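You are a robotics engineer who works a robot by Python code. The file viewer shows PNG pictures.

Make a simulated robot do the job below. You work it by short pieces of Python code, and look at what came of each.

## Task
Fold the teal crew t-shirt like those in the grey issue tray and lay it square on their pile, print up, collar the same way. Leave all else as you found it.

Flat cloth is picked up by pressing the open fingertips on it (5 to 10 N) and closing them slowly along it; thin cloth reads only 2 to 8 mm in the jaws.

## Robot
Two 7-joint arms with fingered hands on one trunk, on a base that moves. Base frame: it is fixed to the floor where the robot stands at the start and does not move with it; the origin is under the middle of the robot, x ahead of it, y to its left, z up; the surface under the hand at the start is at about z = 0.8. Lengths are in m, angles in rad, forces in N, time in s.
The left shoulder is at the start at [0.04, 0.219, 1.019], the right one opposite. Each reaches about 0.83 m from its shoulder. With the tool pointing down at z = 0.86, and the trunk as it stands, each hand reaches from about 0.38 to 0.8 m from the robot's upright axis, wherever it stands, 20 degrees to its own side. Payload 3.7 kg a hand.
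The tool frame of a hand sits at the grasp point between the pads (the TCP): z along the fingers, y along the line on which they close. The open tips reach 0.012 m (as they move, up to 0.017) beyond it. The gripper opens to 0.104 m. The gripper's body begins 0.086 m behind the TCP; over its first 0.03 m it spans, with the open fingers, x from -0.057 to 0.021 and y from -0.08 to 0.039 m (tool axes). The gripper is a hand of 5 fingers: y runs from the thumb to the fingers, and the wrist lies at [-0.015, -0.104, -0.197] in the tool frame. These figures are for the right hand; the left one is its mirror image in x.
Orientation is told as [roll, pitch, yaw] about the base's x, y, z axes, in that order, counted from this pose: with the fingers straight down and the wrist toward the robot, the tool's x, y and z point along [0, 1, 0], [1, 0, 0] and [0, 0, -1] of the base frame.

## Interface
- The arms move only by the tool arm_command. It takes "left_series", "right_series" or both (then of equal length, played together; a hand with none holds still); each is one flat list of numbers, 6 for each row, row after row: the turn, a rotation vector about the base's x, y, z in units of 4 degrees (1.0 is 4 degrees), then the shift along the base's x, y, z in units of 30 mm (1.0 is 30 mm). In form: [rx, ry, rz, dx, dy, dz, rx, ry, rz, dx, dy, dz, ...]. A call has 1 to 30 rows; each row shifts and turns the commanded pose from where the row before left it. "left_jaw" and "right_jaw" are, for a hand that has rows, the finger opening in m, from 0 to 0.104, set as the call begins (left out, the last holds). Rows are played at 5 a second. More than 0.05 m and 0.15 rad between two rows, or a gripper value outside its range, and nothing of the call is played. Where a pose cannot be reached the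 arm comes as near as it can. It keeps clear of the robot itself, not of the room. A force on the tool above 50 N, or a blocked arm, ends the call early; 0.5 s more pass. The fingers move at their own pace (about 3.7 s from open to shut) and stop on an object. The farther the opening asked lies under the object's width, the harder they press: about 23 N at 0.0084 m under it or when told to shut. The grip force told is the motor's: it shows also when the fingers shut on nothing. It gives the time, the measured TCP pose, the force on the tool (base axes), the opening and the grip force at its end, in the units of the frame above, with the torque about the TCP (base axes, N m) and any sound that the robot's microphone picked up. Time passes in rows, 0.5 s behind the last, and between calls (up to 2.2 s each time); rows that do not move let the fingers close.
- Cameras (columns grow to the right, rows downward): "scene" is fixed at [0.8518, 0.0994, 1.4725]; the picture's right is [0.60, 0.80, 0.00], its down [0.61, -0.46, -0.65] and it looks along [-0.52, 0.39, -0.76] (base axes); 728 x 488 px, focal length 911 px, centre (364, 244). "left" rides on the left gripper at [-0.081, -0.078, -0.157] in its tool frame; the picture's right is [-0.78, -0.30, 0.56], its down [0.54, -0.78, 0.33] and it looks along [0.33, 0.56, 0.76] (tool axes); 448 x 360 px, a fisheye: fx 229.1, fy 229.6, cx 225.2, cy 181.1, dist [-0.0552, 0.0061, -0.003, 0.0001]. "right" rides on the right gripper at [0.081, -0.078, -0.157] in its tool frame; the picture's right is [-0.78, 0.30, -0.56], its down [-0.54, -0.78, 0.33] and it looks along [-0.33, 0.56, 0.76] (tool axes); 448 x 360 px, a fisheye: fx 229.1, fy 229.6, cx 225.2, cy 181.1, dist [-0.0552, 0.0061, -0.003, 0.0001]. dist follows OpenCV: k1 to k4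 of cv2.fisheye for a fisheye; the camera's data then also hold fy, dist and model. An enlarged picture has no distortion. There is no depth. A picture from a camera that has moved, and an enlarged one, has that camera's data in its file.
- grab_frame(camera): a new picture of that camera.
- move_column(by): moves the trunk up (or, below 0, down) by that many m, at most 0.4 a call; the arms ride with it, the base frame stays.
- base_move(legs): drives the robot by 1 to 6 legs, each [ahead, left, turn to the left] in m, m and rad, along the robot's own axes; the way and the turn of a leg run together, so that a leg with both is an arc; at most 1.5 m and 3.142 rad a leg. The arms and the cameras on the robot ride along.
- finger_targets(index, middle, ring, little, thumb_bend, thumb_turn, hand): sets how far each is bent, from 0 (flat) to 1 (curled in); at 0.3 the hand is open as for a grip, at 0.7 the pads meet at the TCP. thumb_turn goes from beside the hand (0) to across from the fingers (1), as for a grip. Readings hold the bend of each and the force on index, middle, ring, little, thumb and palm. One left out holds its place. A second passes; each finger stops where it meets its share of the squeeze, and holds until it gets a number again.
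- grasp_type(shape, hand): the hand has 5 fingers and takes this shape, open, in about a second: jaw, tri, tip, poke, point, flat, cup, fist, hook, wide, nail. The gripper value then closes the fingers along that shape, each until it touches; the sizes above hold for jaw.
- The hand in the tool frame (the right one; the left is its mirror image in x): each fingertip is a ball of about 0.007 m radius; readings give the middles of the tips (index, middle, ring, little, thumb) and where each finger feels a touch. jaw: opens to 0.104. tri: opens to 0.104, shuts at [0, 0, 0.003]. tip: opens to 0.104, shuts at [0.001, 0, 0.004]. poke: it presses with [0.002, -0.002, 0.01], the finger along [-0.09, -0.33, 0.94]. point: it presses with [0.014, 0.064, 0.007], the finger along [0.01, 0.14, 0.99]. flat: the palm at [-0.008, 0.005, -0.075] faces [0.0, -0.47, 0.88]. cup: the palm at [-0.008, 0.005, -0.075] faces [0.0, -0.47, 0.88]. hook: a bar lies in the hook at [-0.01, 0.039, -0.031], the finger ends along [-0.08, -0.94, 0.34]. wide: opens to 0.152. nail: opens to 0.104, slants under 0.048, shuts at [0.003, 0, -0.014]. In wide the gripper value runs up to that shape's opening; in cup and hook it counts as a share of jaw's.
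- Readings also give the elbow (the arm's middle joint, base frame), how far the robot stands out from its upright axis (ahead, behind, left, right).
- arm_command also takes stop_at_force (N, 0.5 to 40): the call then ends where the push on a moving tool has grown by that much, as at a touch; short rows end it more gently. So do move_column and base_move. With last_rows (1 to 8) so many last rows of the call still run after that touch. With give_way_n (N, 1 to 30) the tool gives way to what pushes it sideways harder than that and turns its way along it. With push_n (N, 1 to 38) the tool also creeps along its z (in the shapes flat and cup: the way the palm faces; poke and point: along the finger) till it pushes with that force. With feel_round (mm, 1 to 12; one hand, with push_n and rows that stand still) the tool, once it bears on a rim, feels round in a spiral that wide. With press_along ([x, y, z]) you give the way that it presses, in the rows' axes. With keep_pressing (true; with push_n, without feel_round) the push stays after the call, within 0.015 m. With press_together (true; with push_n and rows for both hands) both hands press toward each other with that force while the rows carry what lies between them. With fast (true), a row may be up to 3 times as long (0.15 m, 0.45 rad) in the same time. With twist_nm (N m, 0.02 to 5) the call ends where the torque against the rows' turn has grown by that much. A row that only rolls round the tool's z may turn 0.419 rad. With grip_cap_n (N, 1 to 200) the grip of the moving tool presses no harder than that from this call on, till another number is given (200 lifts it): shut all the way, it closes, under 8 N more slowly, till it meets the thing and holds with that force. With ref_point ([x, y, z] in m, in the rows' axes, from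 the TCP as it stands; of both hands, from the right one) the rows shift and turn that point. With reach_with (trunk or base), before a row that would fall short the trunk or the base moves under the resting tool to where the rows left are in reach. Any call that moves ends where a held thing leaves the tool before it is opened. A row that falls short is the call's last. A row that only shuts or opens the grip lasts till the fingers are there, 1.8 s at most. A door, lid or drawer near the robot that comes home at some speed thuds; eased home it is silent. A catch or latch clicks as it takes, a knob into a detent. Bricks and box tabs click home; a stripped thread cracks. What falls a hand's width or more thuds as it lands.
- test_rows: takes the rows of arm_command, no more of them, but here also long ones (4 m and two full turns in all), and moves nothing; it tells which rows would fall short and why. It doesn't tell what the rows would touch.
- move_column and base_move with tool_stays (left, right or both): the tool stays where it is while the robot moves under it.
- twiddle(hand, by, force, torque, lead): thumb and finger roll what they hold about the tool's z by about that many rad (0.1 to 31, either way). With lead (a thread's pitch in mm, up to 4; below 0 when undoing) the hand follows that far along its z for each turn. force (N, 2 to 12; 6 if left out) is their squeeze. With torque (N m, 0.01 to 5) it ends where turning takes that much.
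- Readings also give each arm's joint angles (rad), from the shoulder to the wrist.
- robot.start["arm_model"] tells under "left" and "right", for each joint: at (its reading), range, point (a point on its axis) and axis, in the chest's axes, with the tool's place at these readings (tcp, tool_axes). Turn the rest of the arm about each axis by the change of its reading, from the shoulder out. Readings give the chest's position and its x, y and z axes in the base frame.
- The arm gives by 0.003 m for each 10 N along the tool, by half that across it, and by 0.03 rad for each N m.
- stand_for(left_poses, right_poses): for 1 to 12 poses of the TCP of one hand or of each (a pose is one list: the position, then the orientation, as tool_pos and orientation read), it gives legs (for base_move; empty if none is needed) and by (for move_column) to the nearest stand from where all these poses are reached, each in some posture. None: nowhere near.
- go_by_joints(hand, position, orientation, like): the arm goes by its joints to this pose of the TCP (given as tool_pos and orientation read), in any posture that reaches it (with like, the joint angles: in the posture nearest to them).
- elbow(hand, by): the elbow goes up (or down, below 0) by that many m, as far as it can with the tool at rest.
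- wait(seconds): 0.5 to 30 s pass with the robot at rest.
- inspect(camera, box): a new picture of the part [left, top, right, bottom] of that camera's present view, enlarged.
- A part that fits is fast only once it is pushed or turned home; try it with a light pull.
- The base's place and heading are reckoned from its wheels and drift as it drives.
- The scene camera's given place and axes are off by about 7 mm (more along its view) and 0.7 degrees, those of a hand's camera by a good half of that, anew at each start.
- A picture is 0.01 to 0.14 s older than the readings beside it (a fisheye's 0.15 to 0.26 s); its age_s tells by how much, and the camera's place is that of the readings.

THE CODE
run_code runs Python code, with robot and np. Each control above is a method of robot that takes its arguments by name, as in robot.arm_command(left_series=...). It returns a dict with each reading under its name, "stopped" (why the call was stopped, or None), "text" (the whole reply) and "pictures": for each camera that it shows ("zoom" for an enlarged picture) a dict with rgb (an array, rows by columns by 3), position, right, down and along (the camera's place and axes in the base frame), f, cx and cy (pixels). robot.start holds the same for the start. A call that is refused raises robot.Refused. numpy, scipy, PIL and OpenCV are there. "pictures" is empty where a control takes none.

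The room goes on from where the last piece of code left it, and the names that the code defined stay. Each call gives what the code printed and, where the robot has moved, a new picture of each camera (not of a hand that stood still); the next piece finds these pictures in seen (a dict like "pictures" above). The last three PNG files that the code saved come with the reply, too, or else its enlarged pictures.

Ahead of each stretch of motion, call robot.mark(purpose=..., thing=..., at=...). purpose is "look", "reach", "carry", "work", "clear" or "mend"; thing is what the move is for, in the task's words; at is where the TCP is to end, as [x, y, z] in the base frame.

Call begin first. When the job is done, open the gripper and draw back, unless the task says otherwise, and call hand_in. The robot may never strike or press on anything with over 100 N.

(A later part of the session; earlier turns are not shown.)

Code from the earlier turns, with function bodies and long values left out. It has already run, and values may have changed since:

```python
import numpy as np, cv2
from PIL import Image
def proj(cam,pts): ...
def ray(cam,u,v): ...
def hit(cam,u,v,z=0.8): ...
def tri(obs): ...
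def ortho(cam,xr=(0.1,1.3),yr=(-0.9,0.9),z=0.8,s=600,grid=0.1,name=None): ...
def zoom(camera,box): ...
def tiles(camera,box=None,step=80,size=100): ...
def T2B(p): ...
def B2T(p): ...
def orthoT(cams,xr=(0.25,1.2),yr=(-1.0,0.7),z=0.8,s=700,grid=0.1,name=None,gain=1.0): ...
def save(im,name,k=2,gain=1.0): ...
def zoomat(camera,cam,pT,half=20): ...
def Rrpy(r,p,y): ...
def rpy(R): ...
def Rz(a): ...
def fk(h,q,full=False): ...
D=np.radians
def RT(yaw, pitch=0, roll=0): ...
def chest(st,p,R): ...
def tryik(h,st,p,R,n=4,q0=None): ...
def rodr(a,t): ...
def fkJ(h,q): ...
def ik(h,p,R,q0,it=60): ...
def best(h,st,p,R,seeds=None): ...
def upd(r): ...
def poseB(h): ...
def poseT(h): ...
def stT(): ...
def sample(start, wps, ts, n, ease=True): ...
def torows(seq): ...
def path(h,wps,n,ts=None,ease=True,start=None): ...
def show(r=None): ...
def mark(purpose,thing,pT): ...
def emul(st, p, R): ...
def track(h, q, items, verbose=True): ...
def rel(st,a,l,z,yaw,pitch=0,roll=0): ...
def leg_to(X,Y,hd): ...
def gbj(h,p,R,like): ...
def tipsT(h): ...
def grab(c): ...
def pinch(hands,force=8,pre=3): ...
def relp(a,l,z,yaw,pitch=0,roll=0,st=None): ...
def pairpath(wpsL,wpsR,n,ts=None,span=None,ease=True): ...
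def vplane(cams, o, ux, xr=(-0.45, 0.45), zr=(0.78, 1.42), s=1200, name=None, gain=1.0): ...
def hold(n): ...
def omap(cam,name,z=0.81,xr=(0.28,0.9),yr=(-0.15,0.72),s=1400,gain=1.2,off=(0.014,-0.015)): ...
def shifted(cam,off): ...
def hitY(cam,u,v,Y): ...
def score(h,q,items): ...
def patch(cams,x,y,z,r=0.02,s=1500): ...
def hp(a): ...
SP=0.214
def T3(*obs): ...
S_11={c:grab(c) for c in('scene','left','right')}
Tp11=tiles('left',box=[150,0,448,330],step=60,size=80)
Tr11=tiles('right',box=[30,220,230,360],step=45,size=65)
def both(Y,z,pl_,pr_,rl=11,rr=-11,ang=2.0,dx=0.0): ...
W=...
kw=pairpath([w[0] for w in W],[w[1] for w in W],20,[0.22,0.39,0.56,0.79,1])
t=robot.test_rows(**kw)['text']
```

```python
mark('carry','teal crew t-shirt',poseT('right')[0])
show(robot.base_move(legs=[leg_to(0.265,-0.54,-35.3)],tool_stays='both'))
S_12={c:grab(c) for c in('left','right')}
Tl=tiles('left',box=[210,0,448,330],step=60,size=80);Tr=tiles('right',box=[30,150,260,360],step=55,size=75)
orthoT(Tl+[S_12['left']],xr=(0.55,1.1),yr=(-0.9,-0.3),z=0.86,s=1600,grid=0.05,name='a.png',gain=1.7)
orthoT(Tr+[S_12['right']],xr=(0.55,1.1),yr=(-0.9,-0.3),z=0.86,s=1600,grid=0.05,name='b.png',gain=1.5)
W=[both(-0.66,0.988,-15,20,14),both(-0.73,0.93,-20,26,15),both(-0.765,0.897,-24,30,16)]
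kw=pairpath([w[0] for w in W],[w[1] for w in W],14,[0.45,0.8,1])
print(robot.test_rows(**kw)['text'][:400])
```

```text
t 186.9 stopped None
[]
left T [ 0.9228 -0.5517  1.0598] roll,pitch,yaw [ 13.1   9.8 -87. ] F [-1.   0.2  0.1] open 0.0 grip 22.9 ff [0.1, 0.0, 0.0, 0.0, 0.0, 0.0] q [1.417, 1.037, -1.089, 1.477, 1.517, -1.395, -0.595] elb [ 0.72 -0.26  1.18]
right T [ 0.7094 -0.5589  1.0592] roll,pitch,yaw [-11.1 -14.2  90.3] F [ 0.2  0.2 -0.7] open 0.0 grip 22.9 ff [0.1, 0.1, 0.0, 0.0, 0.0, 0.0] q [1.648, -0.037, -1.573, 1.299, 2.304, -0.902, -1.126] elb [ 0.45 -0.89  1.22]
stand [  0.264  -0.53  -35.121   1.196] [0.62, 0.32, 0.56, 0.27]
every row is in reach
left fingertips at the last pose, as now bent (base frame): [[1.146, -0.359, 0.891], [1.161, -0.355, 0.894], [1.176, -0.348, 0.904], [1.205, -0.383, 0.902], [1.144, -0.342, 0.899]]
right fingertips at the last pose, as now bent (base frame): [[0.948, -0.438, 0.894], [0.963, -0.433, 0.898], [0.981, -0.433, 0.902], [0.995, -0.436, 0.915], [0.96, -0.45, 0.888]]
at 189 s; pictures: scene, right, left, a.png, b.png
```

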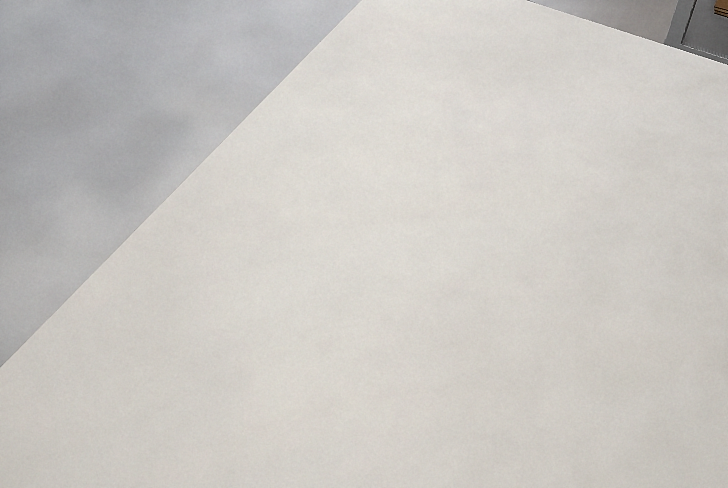

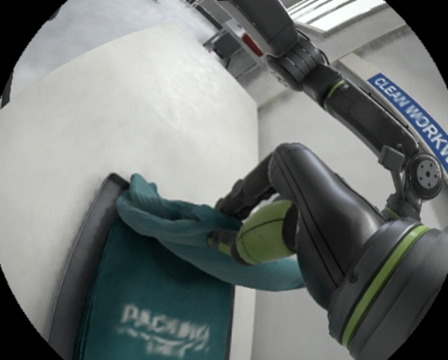

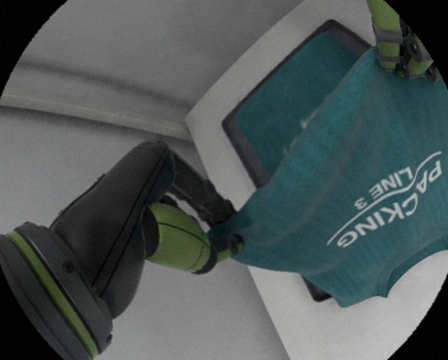

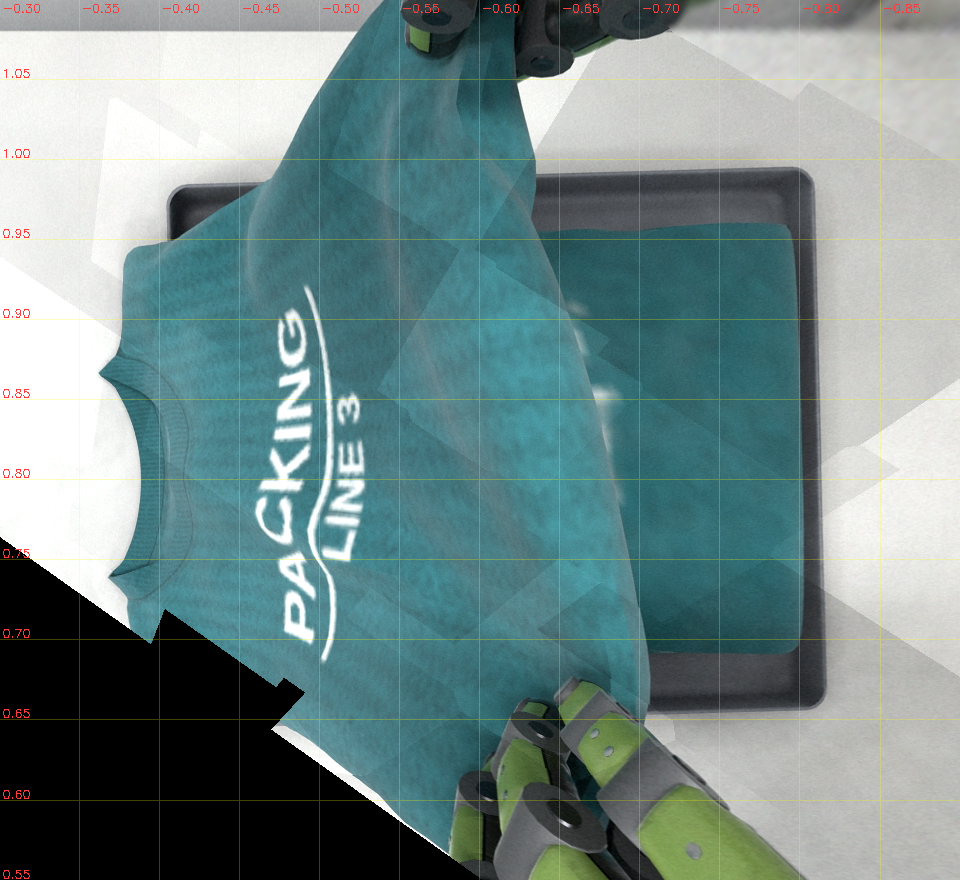

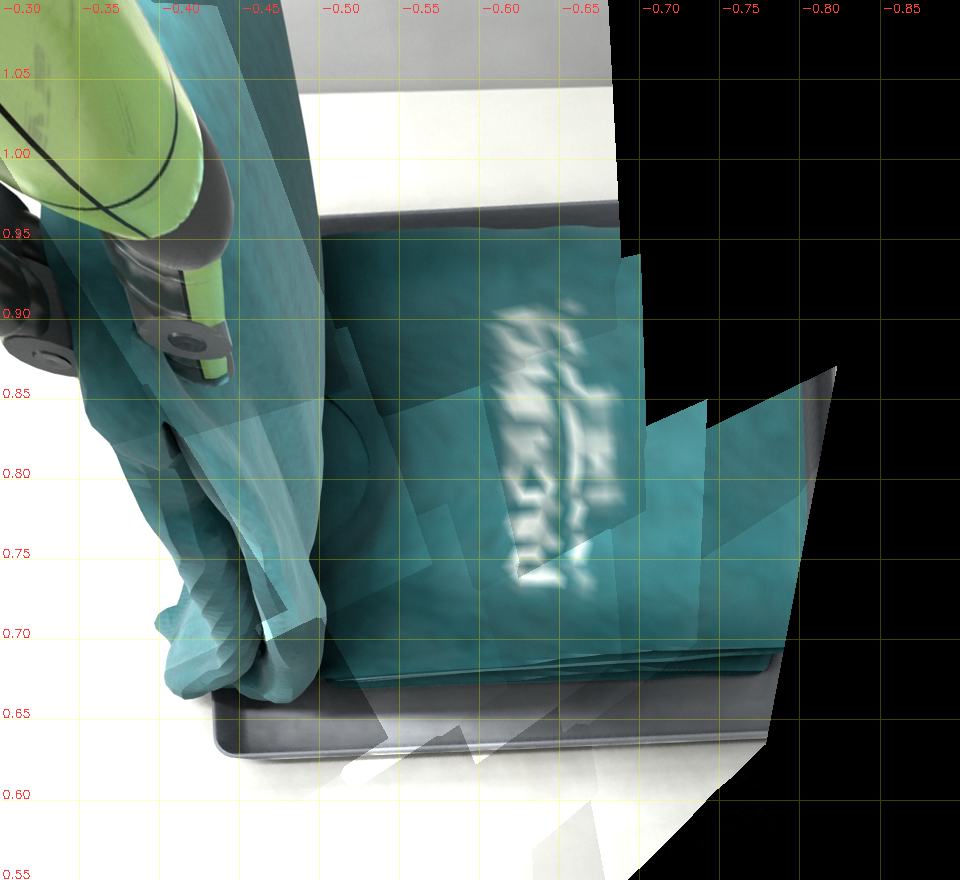

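```python
W=[both(-0.665,0.988,-15,20,14,dx=0.004),both(-0.735,0.93,-20,26,15,dx=0.003),both(-0.767,0.897,-24,30,16,dx=0.001)]
kw=pairpath([w[0] for w in W],[w[1] for w in W],16,[0.45,0.8,1])
t=robot.test_rows(**kw)['text'];print(t[:200])
if t.startswith('every'):
    mark('carry','teal crew t-shirt',W[-1][1][0])
    show(robot.arm_command(**kw))
    S_13={c:grab(c) for c in('left','right')}
    Tl=tiles('left',box=[180,0,448,360],step=60,size=80);Tr=tiles('right',box=[30,60,330,360],step=60,size=80)
    orthoT(Tl+[S_13['left']],xr=(0.55,1.1),yr=(-0.9,-0.3),z=0.875,s=1600,grid=0.05,name='a.png',gain=1.7)
    save(zoom('right',[110,90,300,300]),'b.png',2,1.7)
    save(zoom('left',[200,90,448,360]),'c.png',2,1.8)
```

```text
every row is in reach
left fingertips at the last pose, as now bent (base frame): [[1.147, -0.361, 0.891], [1.162, -0.357, 0.894], [1.177, -0.35, 0.904], [1.207, -0.384, 0.902], [1.146, -0.344, 0.9]]

t 192.9 stopped None
["left joints allow a turn about the tool's z of: [0.0, -1.745]", "right joints allow a turn about the tool's z of: [1.745, -0.175]"]
left T [ 0.9345 -0.7638  0.8976] roll,pitch,yaw [ 16.2  23.8 -86.8] F [-1.5 -0.5  0.8] open 0.0 grip 22.3 ff [0.1, 0.1, 0.1, 0.0, 0.0, 0.1] q [1.372, 0.18, -1.283, 0.527, 1.196, -1.192, -0.709] elb [ 0.7  -0.52  1.14]
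right T [ 0.7207 -0.7711  0.8975] roll,pitch,yaw [-11.1 -30.   90.1] F [0.3 0.8 0. ] open 0.0 grip 23.0 ff [0.1, 0.0, 0.0, 0.1, 0.1, 0.1] q [1.204, 0.091, -1.374, 0.606, 2.431, -1.426, -1.925] elb [ 0.41 -0.91  1.09]
stand [  0.264  -0.53  -35.121   1.196] [0.75, 0.32, 0.33, 0.3]
at 193 s; pictures: scene, right, left, a.png, b.png, c.png
```

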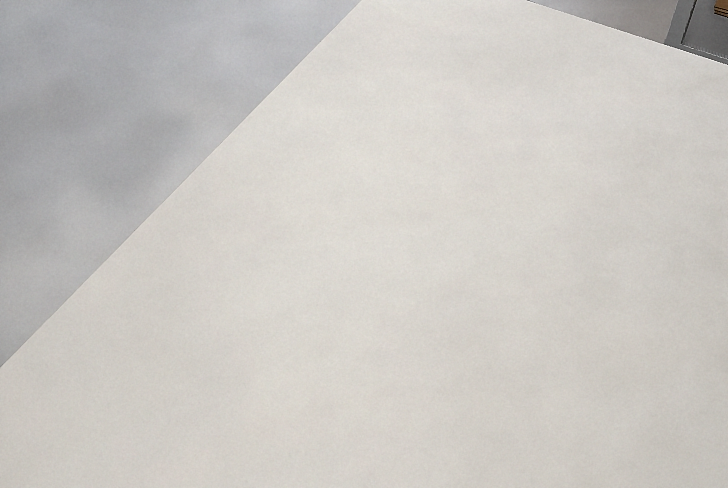

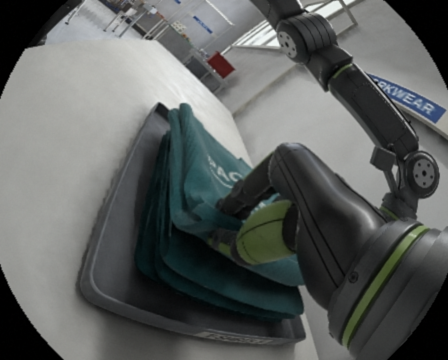

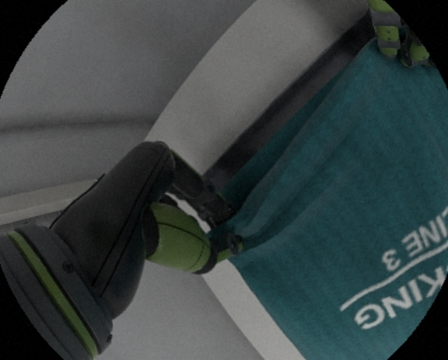

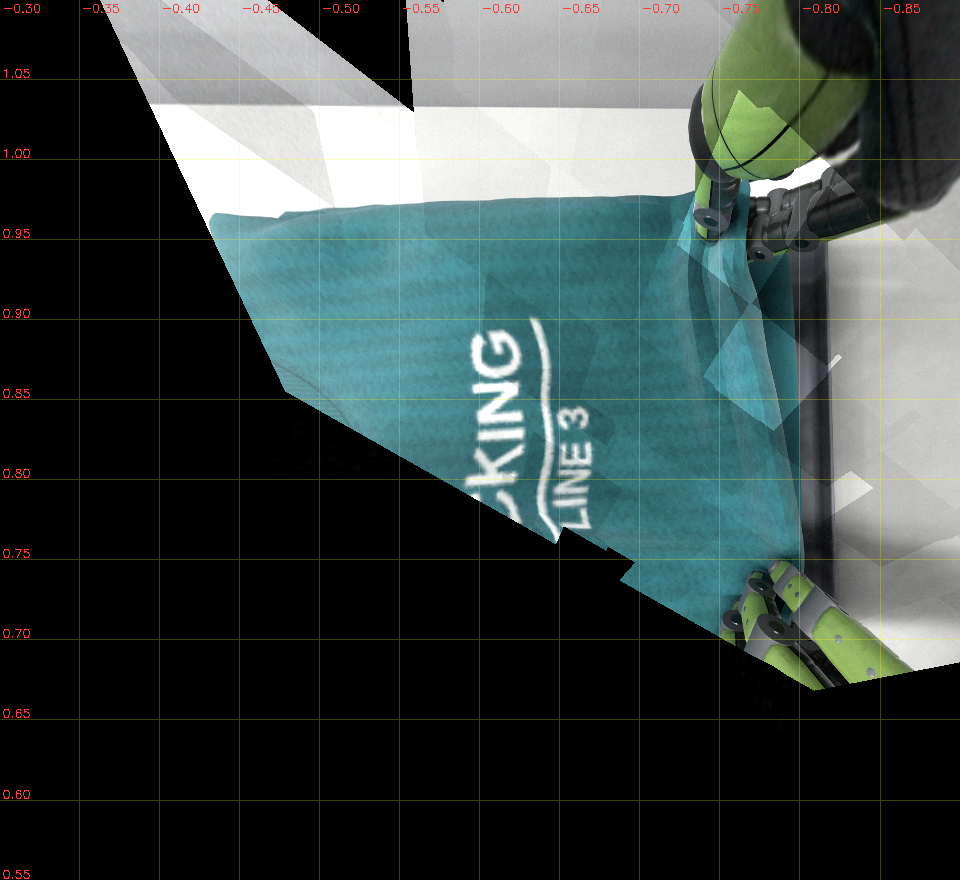

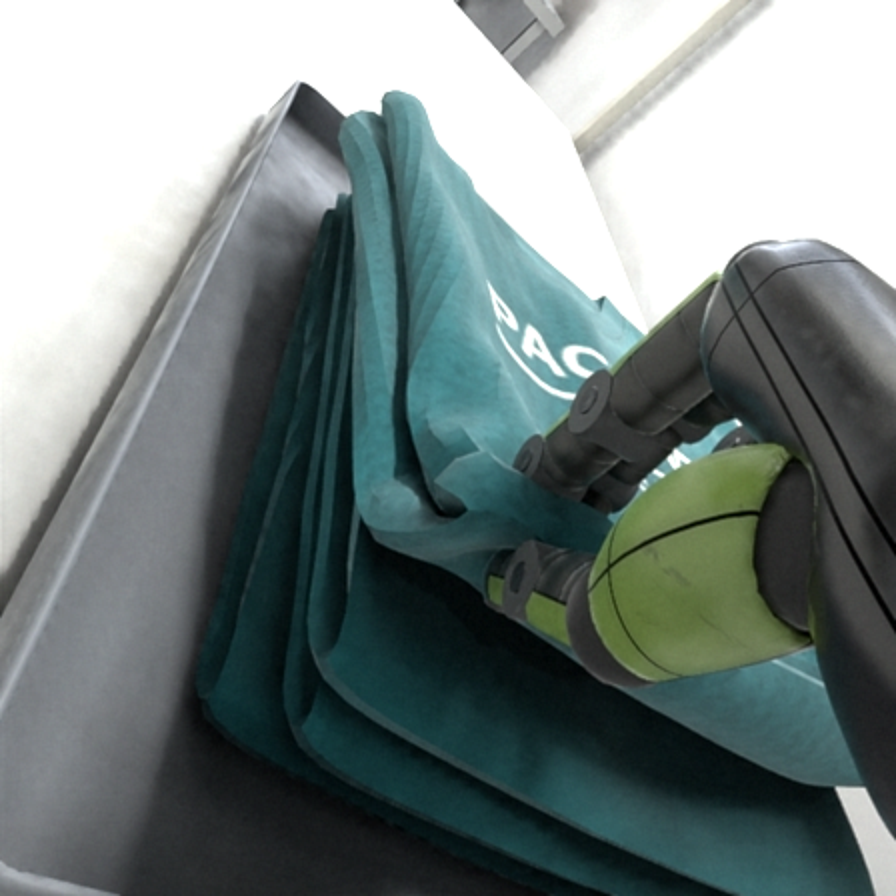

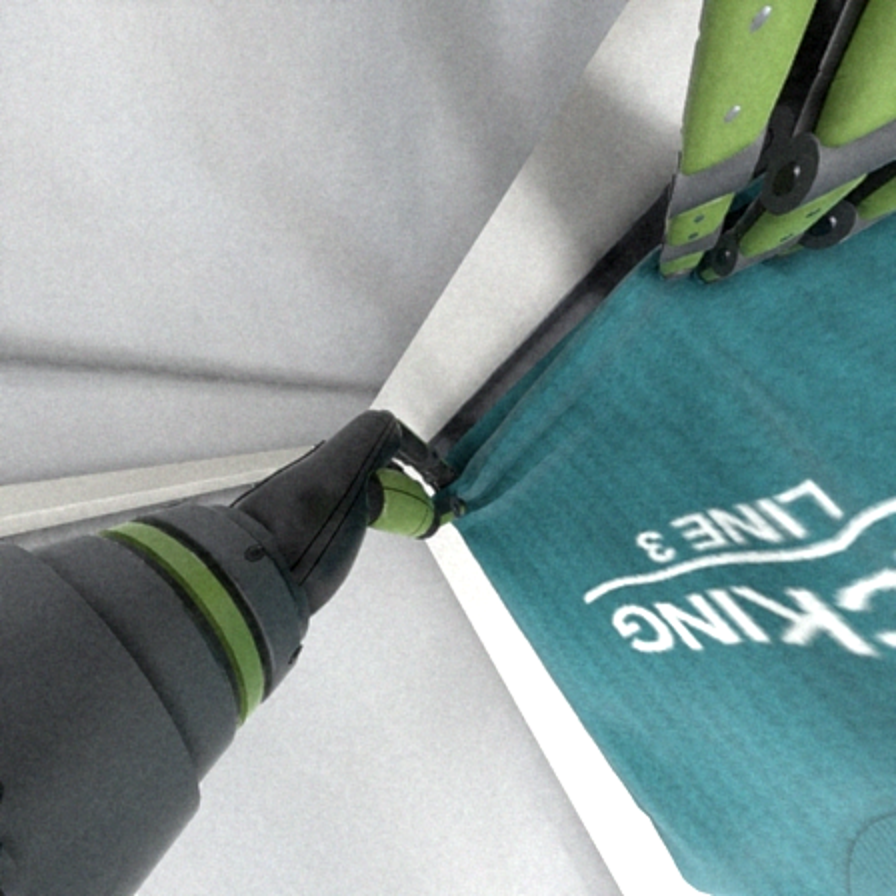

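```python
w=both(-0.780,0.888,-24,36,17,dx=0.001)
kw=pairpath([w[0]],[w[1]],4)
t=robot.test_rows(**kw)['text'];print(t[:300])
if t.startswith('every'):
    mark('carry','teal crew t-shirt',w[1][0])
    show(robot.arm_command(**kw))
    print(tipsT('left').round(3),tipsT('right').round(3))
    Tl=tiles('left',box=[180,0,448,360],step=60,size=80)
    orthoT(Tl,xr=(0.6,1.05),yr=(-0.88,-0.38),z=0.883,s=1800,grid=0.05,name='a.png',gain=1.7)
    save(zoom('right',[110,90,320,330]),'b.png',2,1.7)
```

```text
right hand would fall short: row 4 (row 4: the arm is stretched; short by 0.004 m and 0.017 rad; the last pose is in reach with the trunk moved by -0.05 m; with reach_with the robot looks for a place from which the rows are in reach)
left fingertips at the last pose, as now bent (base frame): [[1.15
at 193 s; pictures: scene
```

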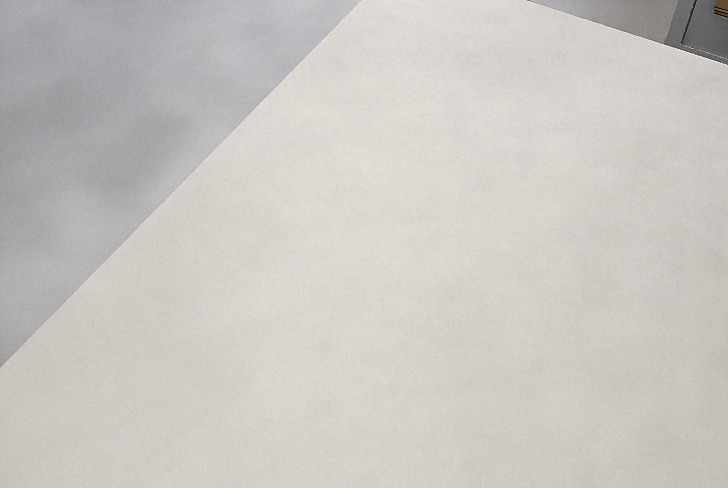

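```python
w=both(-0.780,0.888,-24,29,17,-14,dx=0.001)
kw=pairpath([w[0]],[w[1]],4)
t=robot.test_rows(**kw)['text'];print(t[:300])
if t.startswith('every'):
    mark('carry','teal crew t-shirt',w[1][0])
    show(robot.arm_command(**kw))
    print(tipsT('left').round(3),tipsT('right').round(3))
    Tl=tiles('left',box=[180,0,448,360],step=60,size=80)
    orthoT(Tl,xr=(0.6,1.05),yr=(-0.88,-0.38),z=0.883,s=1800,grid=0.05,name='a.png',gain=1.7)
    save(zoom('right',[110,90,320,330]),'b.png',2,1.7)
```

```text
every row is in reach
left fingertips at the last pose, as now bent (base frame): [[1.153, -0.372, 0.881], [1.168, -0.368, 0.885], [1.182, -0.361, 0.895], [1.212, -0.396, 0.893], [1.151, -0.355, 0.89]]
right fingertips at the last pose, as now bent (base frame): [[0.955, -0.451, 0.885], [0.97, -0.44
t 194.2 stopped None
["left joints allow a turn about the tool's z of: [0.0, -1.571]", "right joints allow a turn about the tool's z of: [1.745, -0.175]"]
left T [ 0.9349 -0.7754  0.8881] roll,pitch,yaw [ 16.8  24.4 -87.4] F [-1.4  0.6  2. ] open 0.0 grip 23.0 ff [0.0, 0.1, 0.0, 0.1, 0.0, 0.1] q [1.388, 0.052, -1.271, 0.291, 1.204, -1.141, -0.827] elb [ 0.68 -0.56  1.14]
right T [ 0.7216 -0.7831  0.889 ] roll,pitch,yaw [-13.8 -29.2  90. ] F [-0.1  2.5  3.2] open 0.0 grip 23.2 ff [0.1, 0.0, 0.1, 0.0, 0.0, 0.0] q [1.187, 0.113, -1.36, 0.609, 2.417, -1.403, -1.972] elb [ 0.41 -0.92  1.08]
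stand [  0.264  -0.53  -35.121   1.196] [0.76, 0.32, 0.29, 0.31]
[[ 0.93  -0.776  0.881]
 [ 0.945 -0.778  0.886]
 [ 0.96  -0.777  0.896]
 [ 0.974 -0.82   0.893]
 [ 0.934 -0.761  0.891]] [[ 0.718 -0.774  0.886]
 [ 0.732 -0.776  0.889]
 [ 0.748 -0.784  0.894]
 [ 0.761 -0.793  0.909]
 [ 0.724 -0.791  0.88 ]]
at 194 s; pictures: scene, right, left, a.png, b.png
```

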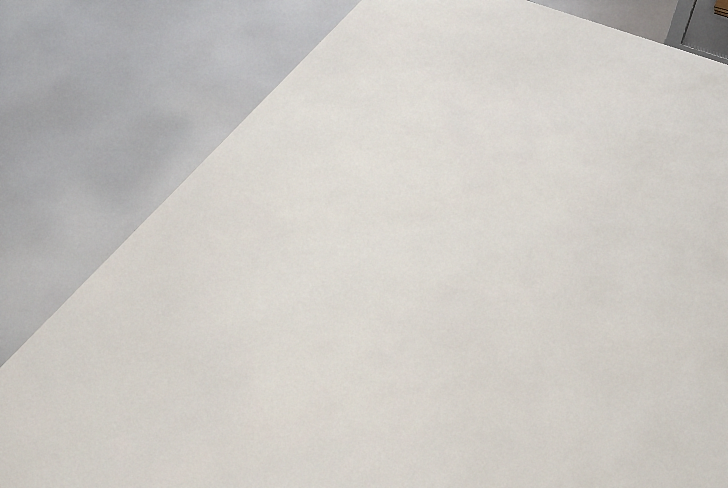

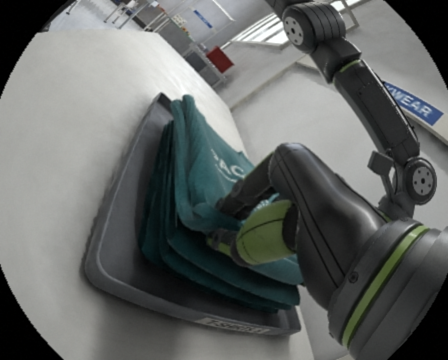

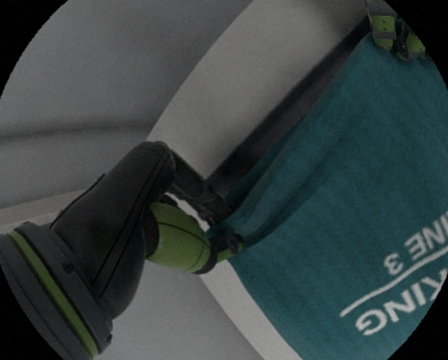

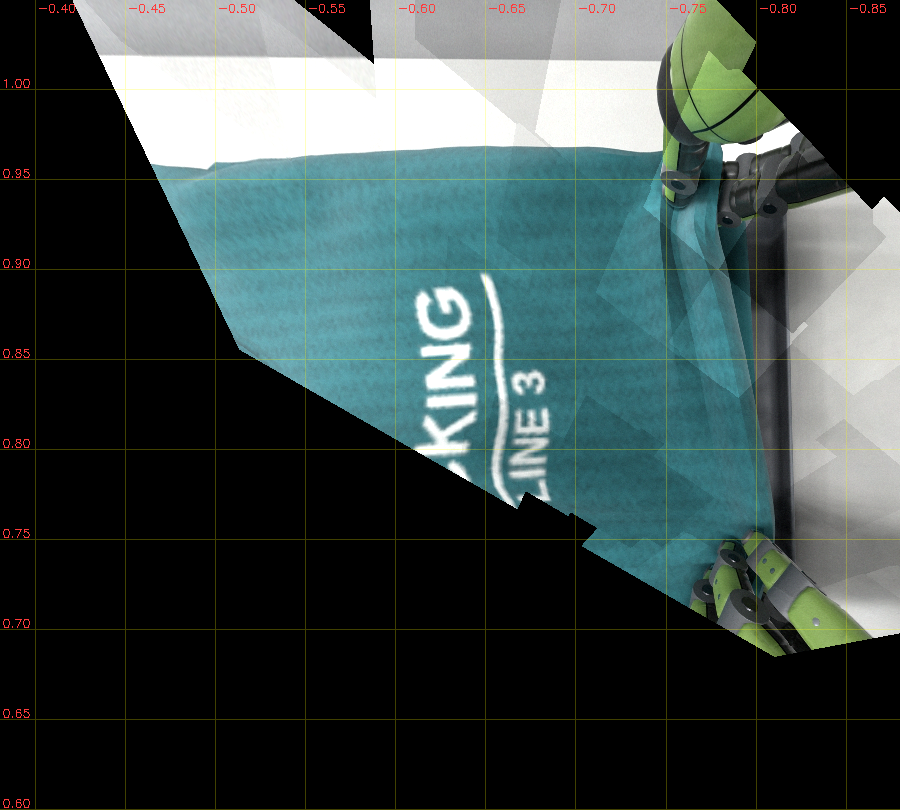

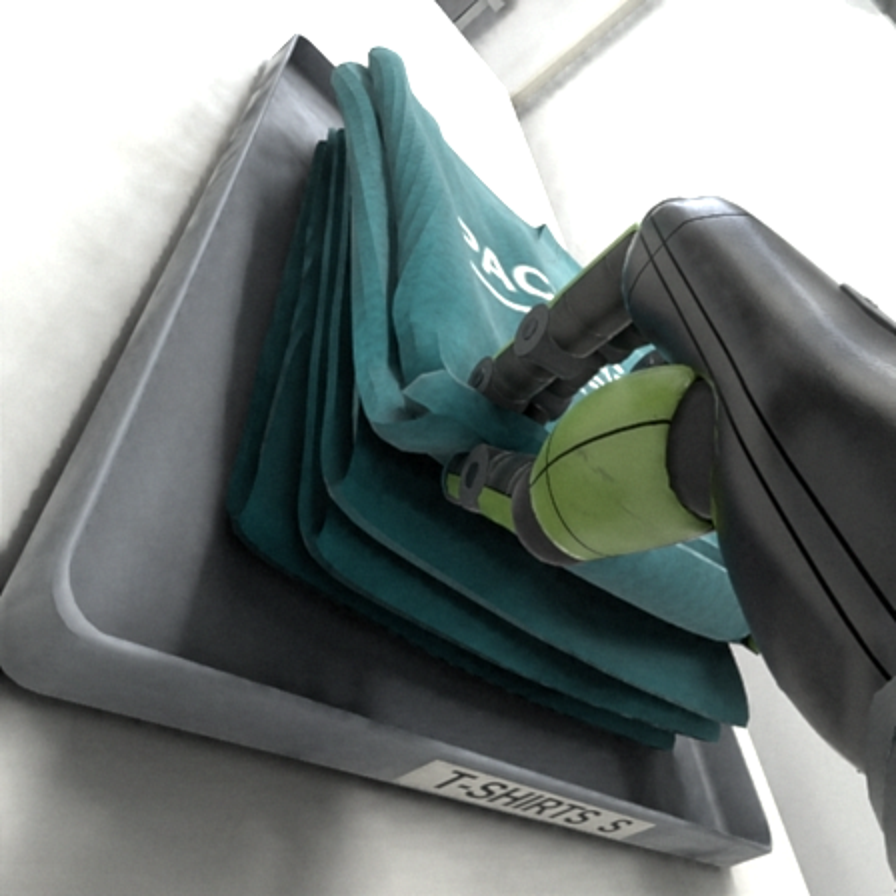

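```python
pl,Rl=poseT('left');pr,Rr=poseT('right')
wl=[(pl+[0,0,0.003],RT(-87,-22,17)),([0.935,-0.784,0.897],RT(-87,-10,16)),([0.935,-0.808,0.900],RT(-87,3,16)),([0.935,-0.833,0.902],RT(-87,14,16)),([0.925,-0.825,0.95],RT(-87,12,16)),([0.89,-0.70,1.06],RT(-87,-8,14))]
wr=[(pr+[0,0,0.003],RT(90,27,-13)),([0.722,-0.791,0.898],RT(90,14,-10)),([0.722,-0.815,0.900],RT(90,3,-7)),([0.722,-0.84,0.902],RT(90,-3,-6)),([0.712,-0.835,0.95],RT(88,-3,-6)),([0.66,-0.75,1.06],RT(80,0,-8))]
kw=pairpath(wl,wr,24,[0.09,0.26,0.42,0.57,0.71,1],ease=False)
t=robot.test_rows(**kw)['text'];print(t[:400])
if t.startswith('every'):
    mark('clear','teal crew t-shirt',wr[-1][0])
    show(robot.arm_command(left_jaw=0.04,right_jaw=0.04,**kw))
    S_14={c:grab(c) for c in('left','right')}
    Tl=tiles('left',box=[180,0,448,360],step=60,size=80);Tr=tiles('right',box=[30,60,330,360],step=60,size=80)
    orthoT(Tl+[S_14['left']],xr=(0.6,1.05),yr=(-0.88,-0.38),z=0.883,s=1800,grid=0.05,name='a.png',gain=1.7)
    orthoT(Tr+[S_14['right']],xr=(0.6,1.05),yr=(-0.88,-0.38),z=0.883,s=1800,grid=0.05,name='b.png',gain=1.5)
```

```text
every row is in reach
left fingertips at the last pose, as now bent (base frame): [[1.084, -0.32, 1.054], [1.098, -0.315, 1.057], [1.112, -0.306, 1.066], [1.142, -0.339, 1.076], [1.082, -0.302, 1.058]]
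right fingertips at the last pose, as now bent (base frame): [[0.887, -0.443, 1.053], [0.902, -0.44, 1.055], [0.92, -0.441, 1.062], [0.933, -0.438, 1.077], [0.897, -0.46, 1.055]]
t 200.1 stopped None
["left joints allow a turn about the tool's z of: [1.047, -2.967]", "right joints allow a turn about the tool's z of: [0.873, -2.094]"]
left T [ 0.8905 -0.7     1.0602] roll,pitch,yaw [ 13.8   7.8 -86.7] F [-0.7  0.5  0.2] open 0.0411 grip 0.1 ff [0.1, 0.1, 0.1, 0.1, 0.0, 0.0] q [1.463, 0.693, -1.141, 1.372, 1.353, -1.351, -0.367] elb [ 0.74 -0.37  1.18]
right T [ 0.6597 -0.749   1.0585] roll,pitch,yaw [-8.2  0.4 80.1] F [-0.2  0.1  0.1] open 0.0411 grip 0.0 ff [0.1, 0.0, 0.0, 0.0, 0.1, 0.0] q [1.73, 0.363, -1.593, 1.522, 2.143, -1.107, -0.993] elb [ 0.36 -0.98  1.24]
stand [  0.264  -0.53  -35.121   1.196] [0.67, 0.32, 0.49, 0.38]
at 200 s; pictures: scene, right, left, a.png, b.png
```

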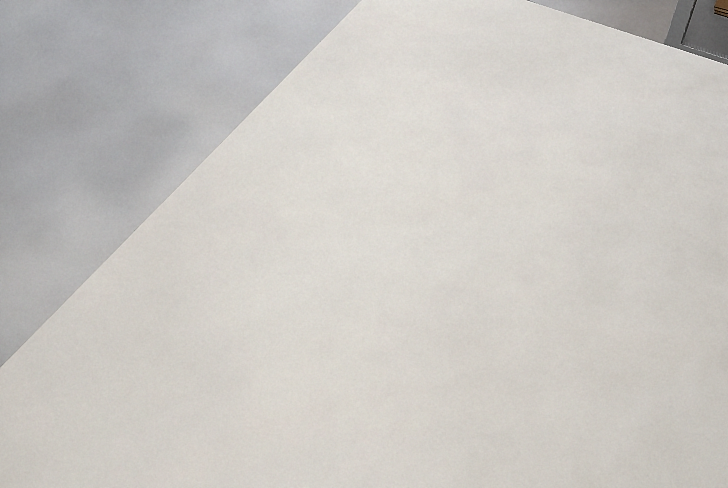

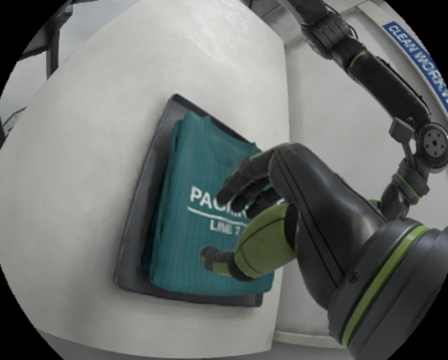

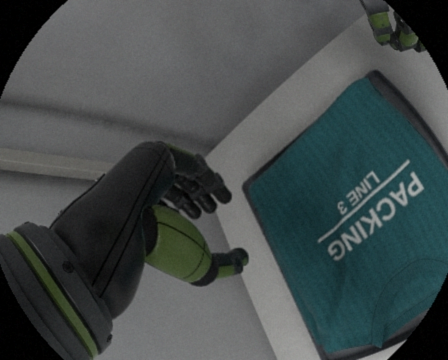

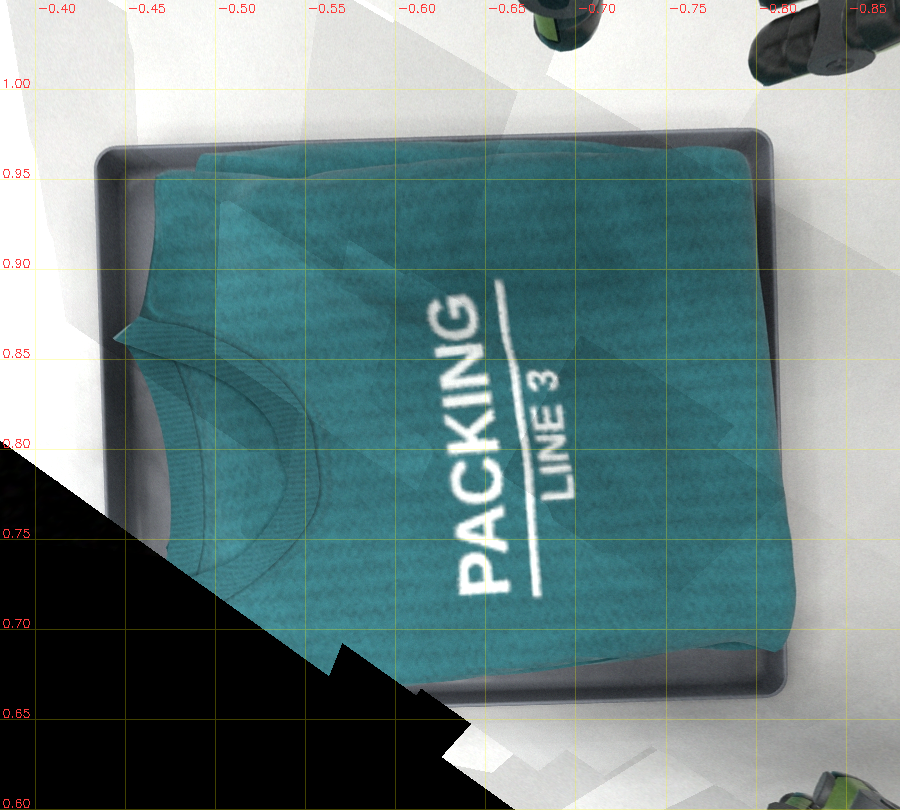

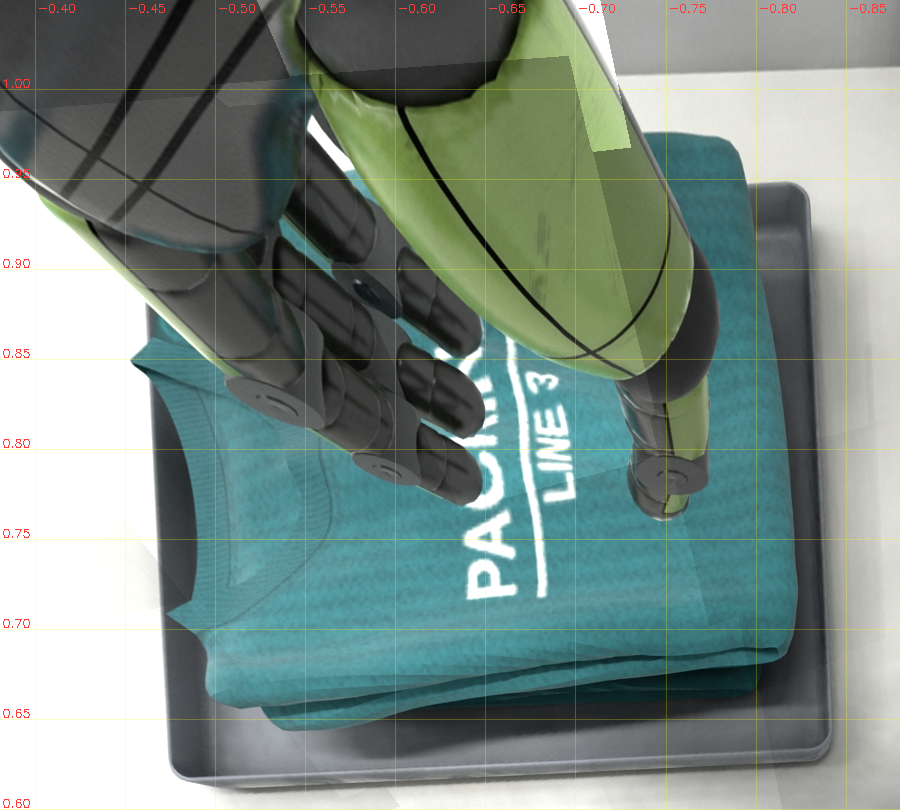

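```python
import inspect as _i
print(poseT('left')); print(poseT('right'))
cl=grab('left'); cr=grab('right')
print(cl.keys())
save(cl['rgb'],'l.png',2); save(cr['rgb'],'r.png',2)
```

```text
(array([ 0.8905324, -0.6999683,  1.0602   ]), array([[ 0.97134687,  0.05725804,  0.23066593],
       [ 0.02381589, -0.98911034,  0.14523613],
       [ 0.23646999, -0.13558114, -0.96213289]]))
(array([ 0.65967191, -0.74895334,  1.0585    ]), array([[-0.97522893,  0.17190634,  0.13920039],
       [ 0.16917311,  0.98508843, -0.03132486],
       [-0.14250964, -0.00699994, -0.98976866]]))
dict_keys(['position', 'right', 'down', 'along', 'f', 'cx', 'cy', 'fy', 'dist', 'model', 'age_s', 'rgb'])
at 200 s; pictures: l.png, r.png
```

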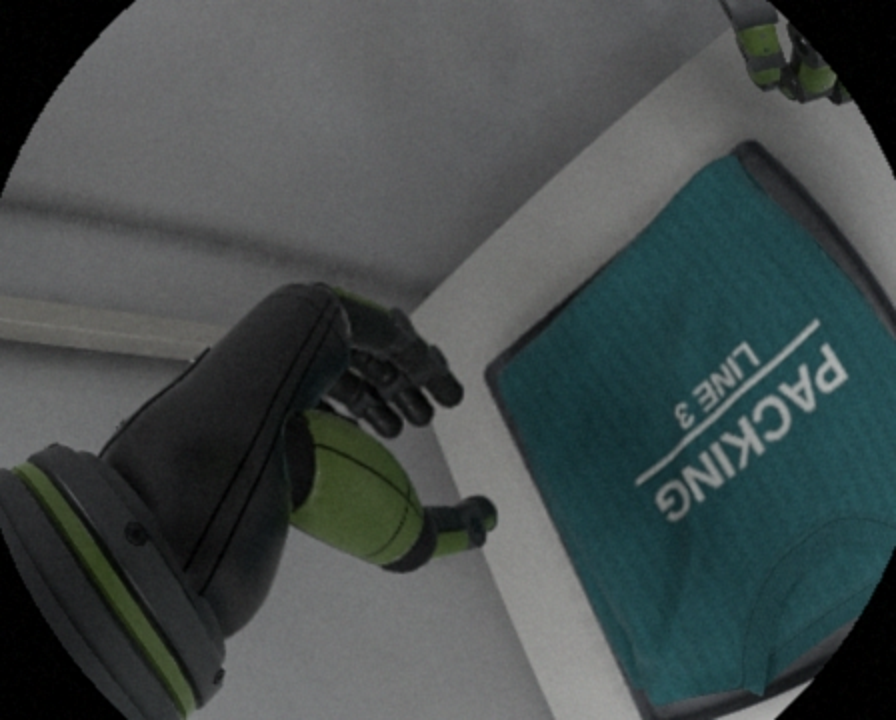

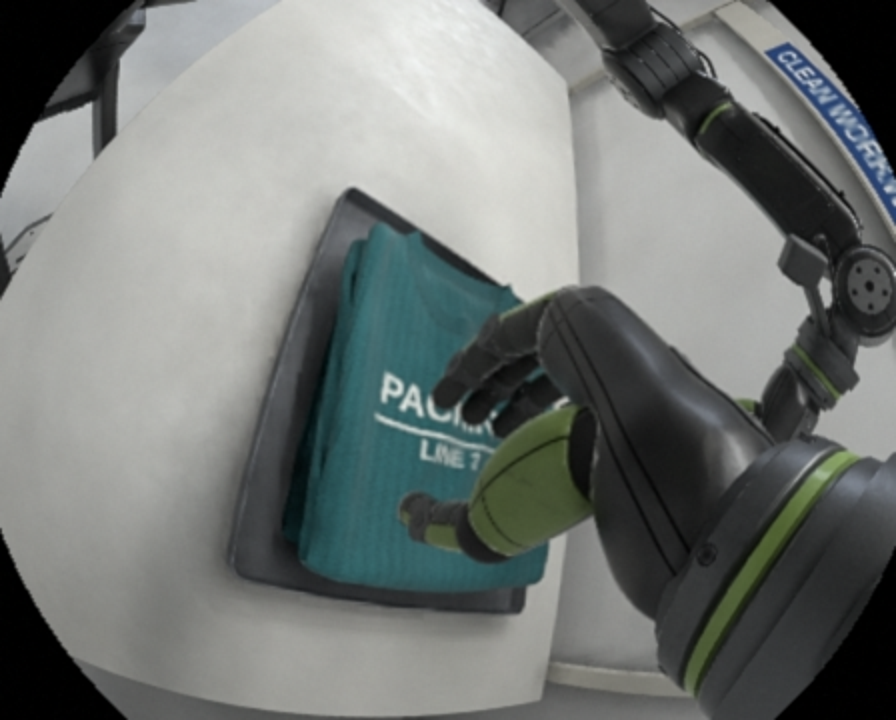

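```python
tl=tiles('left',[224,40,448,360],80,120)
tr=tiles('right',[100,70,300,320],70,110)
xr=(0.56,1.06);yr=(-0.92,-0.36);s=1600
def overlay(im):
    P=np.array([(0.878,-0.447),(0.948,-0.478),(0.963,-0.795),(0.695,-0.80),(0.677,-0.492),(0.729,-0.451)])
    pts=np.stack([(yr[1]-P[:,1])*s,(xr[1]-P[:,0])*s],1).astype(np.int32)
    im=im.copy();cv2.polylines(im,[pts],True,(255,0,255),1)
    cv2.line(im,(int((yr[1]+0.655)*s),int((xr[1]-0.735)*s)),(int((yr[1]+0.655)*s),int((xr[1]-0.915)*s)),(255,0,255),1)
    return im
a=orthoT(tl,xr,yr,0.883,s,0.05,None,1.5);b=orthoT(tr,xr,yr,0.883,s,0.05,None,1.2)
Image.fromarray(overlay(a)).save('a.png');Image.fromarray(overlay(b)).save('b.png')
```

```text
at 200 s; pictures: a.png, b.png
```

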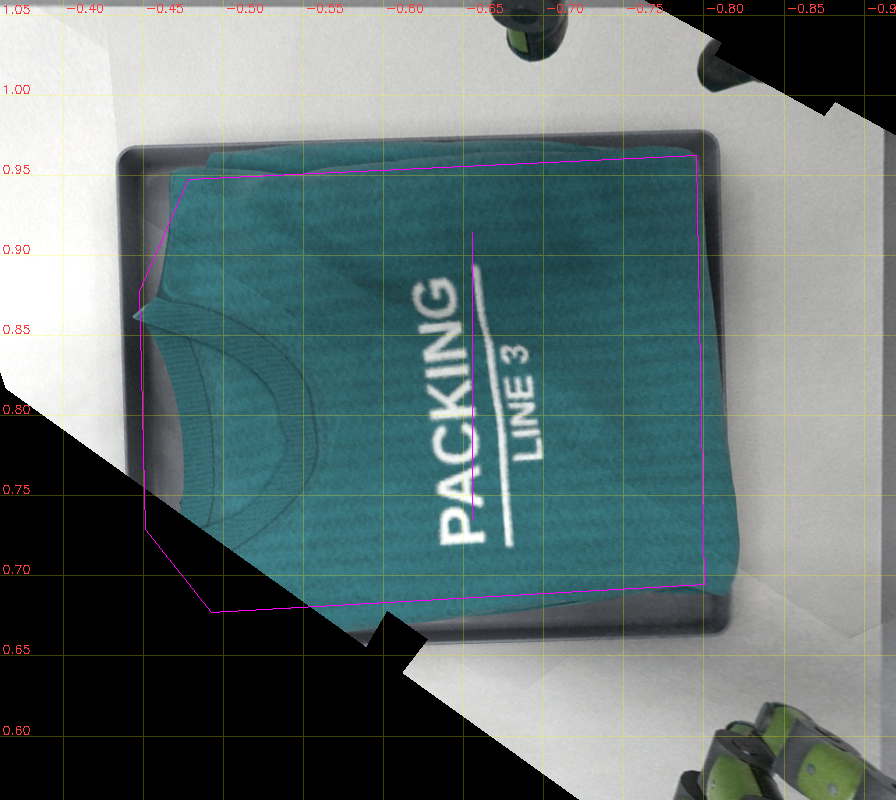

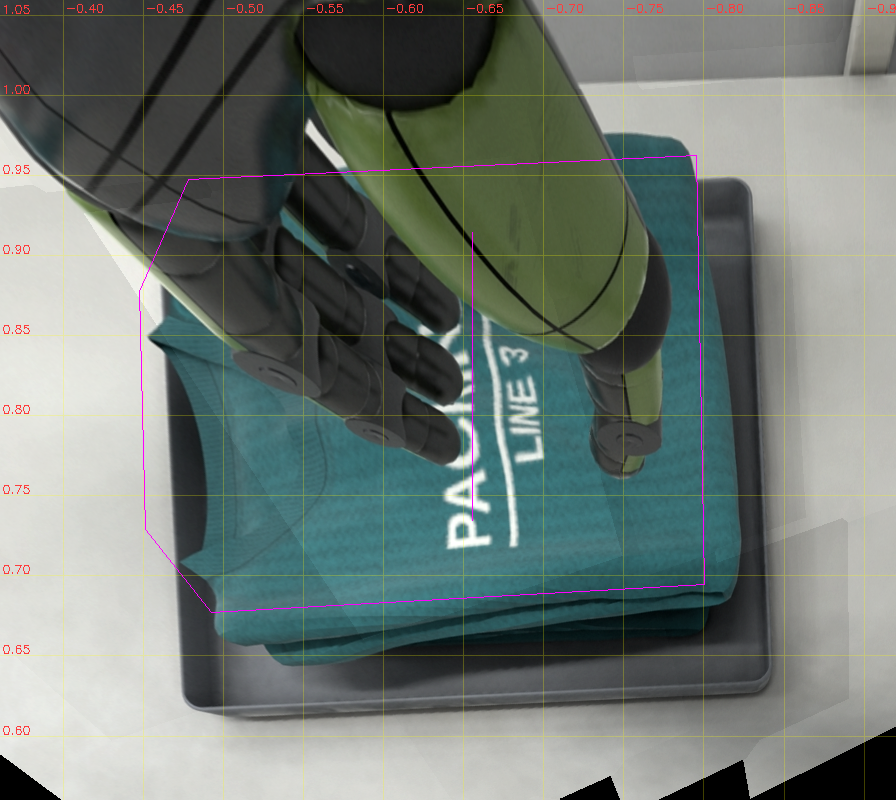

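```python
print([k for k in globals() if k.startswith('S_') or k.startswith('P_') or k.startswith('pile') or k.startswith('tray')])
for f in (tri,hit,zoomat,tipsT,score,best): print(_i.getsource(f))
print('camL',B2T(np.array(cl['position'])).round(3),'camR',B2T(np.array(cr['position'])).round(3))
z1=zoom('right',[135,95,215,175]);z2=zoom('right',[110,230,190,310]);z3=zoom('left',[290,280,400,360])
save(z1,'z1.png',1.5,1.6);save(z2,'z2.png',1.5,1.8);save(z3,'z3.png',1.5,2.0)
print(z1['rgb'].shape,z3['rgb'].shape)
```

```text
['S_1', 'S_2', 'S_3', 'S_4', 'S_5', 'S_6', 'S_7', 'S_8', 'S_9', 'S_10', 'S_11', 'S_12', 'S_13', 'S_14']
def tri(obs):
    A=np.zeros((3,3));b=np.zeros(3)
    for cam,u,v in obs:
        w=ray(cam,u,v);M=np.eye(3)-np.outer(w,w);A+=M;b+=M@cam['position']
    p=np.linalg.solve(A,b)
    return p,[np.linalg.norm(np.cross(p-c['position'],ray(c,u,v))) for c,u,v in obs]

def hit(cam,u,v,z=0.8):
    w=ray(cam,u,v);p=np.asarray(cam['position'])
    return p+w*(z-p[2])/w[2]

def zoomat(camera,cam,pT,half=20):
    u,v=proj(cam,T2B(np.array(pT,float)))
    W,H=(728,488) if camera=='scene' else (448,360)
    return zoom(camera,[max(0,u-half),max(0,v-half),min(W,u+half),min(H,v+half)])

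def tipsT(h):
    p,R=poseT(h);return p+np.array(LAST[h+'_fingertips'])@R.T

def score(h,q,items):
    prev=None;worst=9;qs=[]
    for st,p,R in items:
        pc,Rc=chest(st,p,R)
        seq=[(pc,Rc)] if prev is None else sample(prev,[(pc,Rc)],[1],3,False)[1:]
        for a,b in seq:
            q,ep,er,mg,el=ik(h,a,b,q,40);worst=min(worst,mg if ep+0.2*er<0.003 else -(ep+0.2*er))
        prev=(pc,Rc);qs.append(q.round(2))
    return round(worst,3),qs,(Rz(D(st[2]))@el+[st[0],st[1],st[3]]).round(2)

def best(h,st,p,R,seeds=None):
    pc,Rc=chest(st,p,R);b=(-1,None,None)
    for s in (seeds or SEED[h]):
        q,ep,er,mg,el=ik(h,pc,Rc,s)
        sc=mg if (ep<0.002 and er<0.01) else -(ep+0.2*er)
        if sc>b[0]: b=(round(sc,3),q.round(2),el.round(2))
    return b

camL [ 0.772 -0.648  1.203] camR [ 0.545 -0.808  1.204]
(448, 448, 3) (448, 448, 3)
at 200 s; pictures: z1.png, z2.png, z3.png
```

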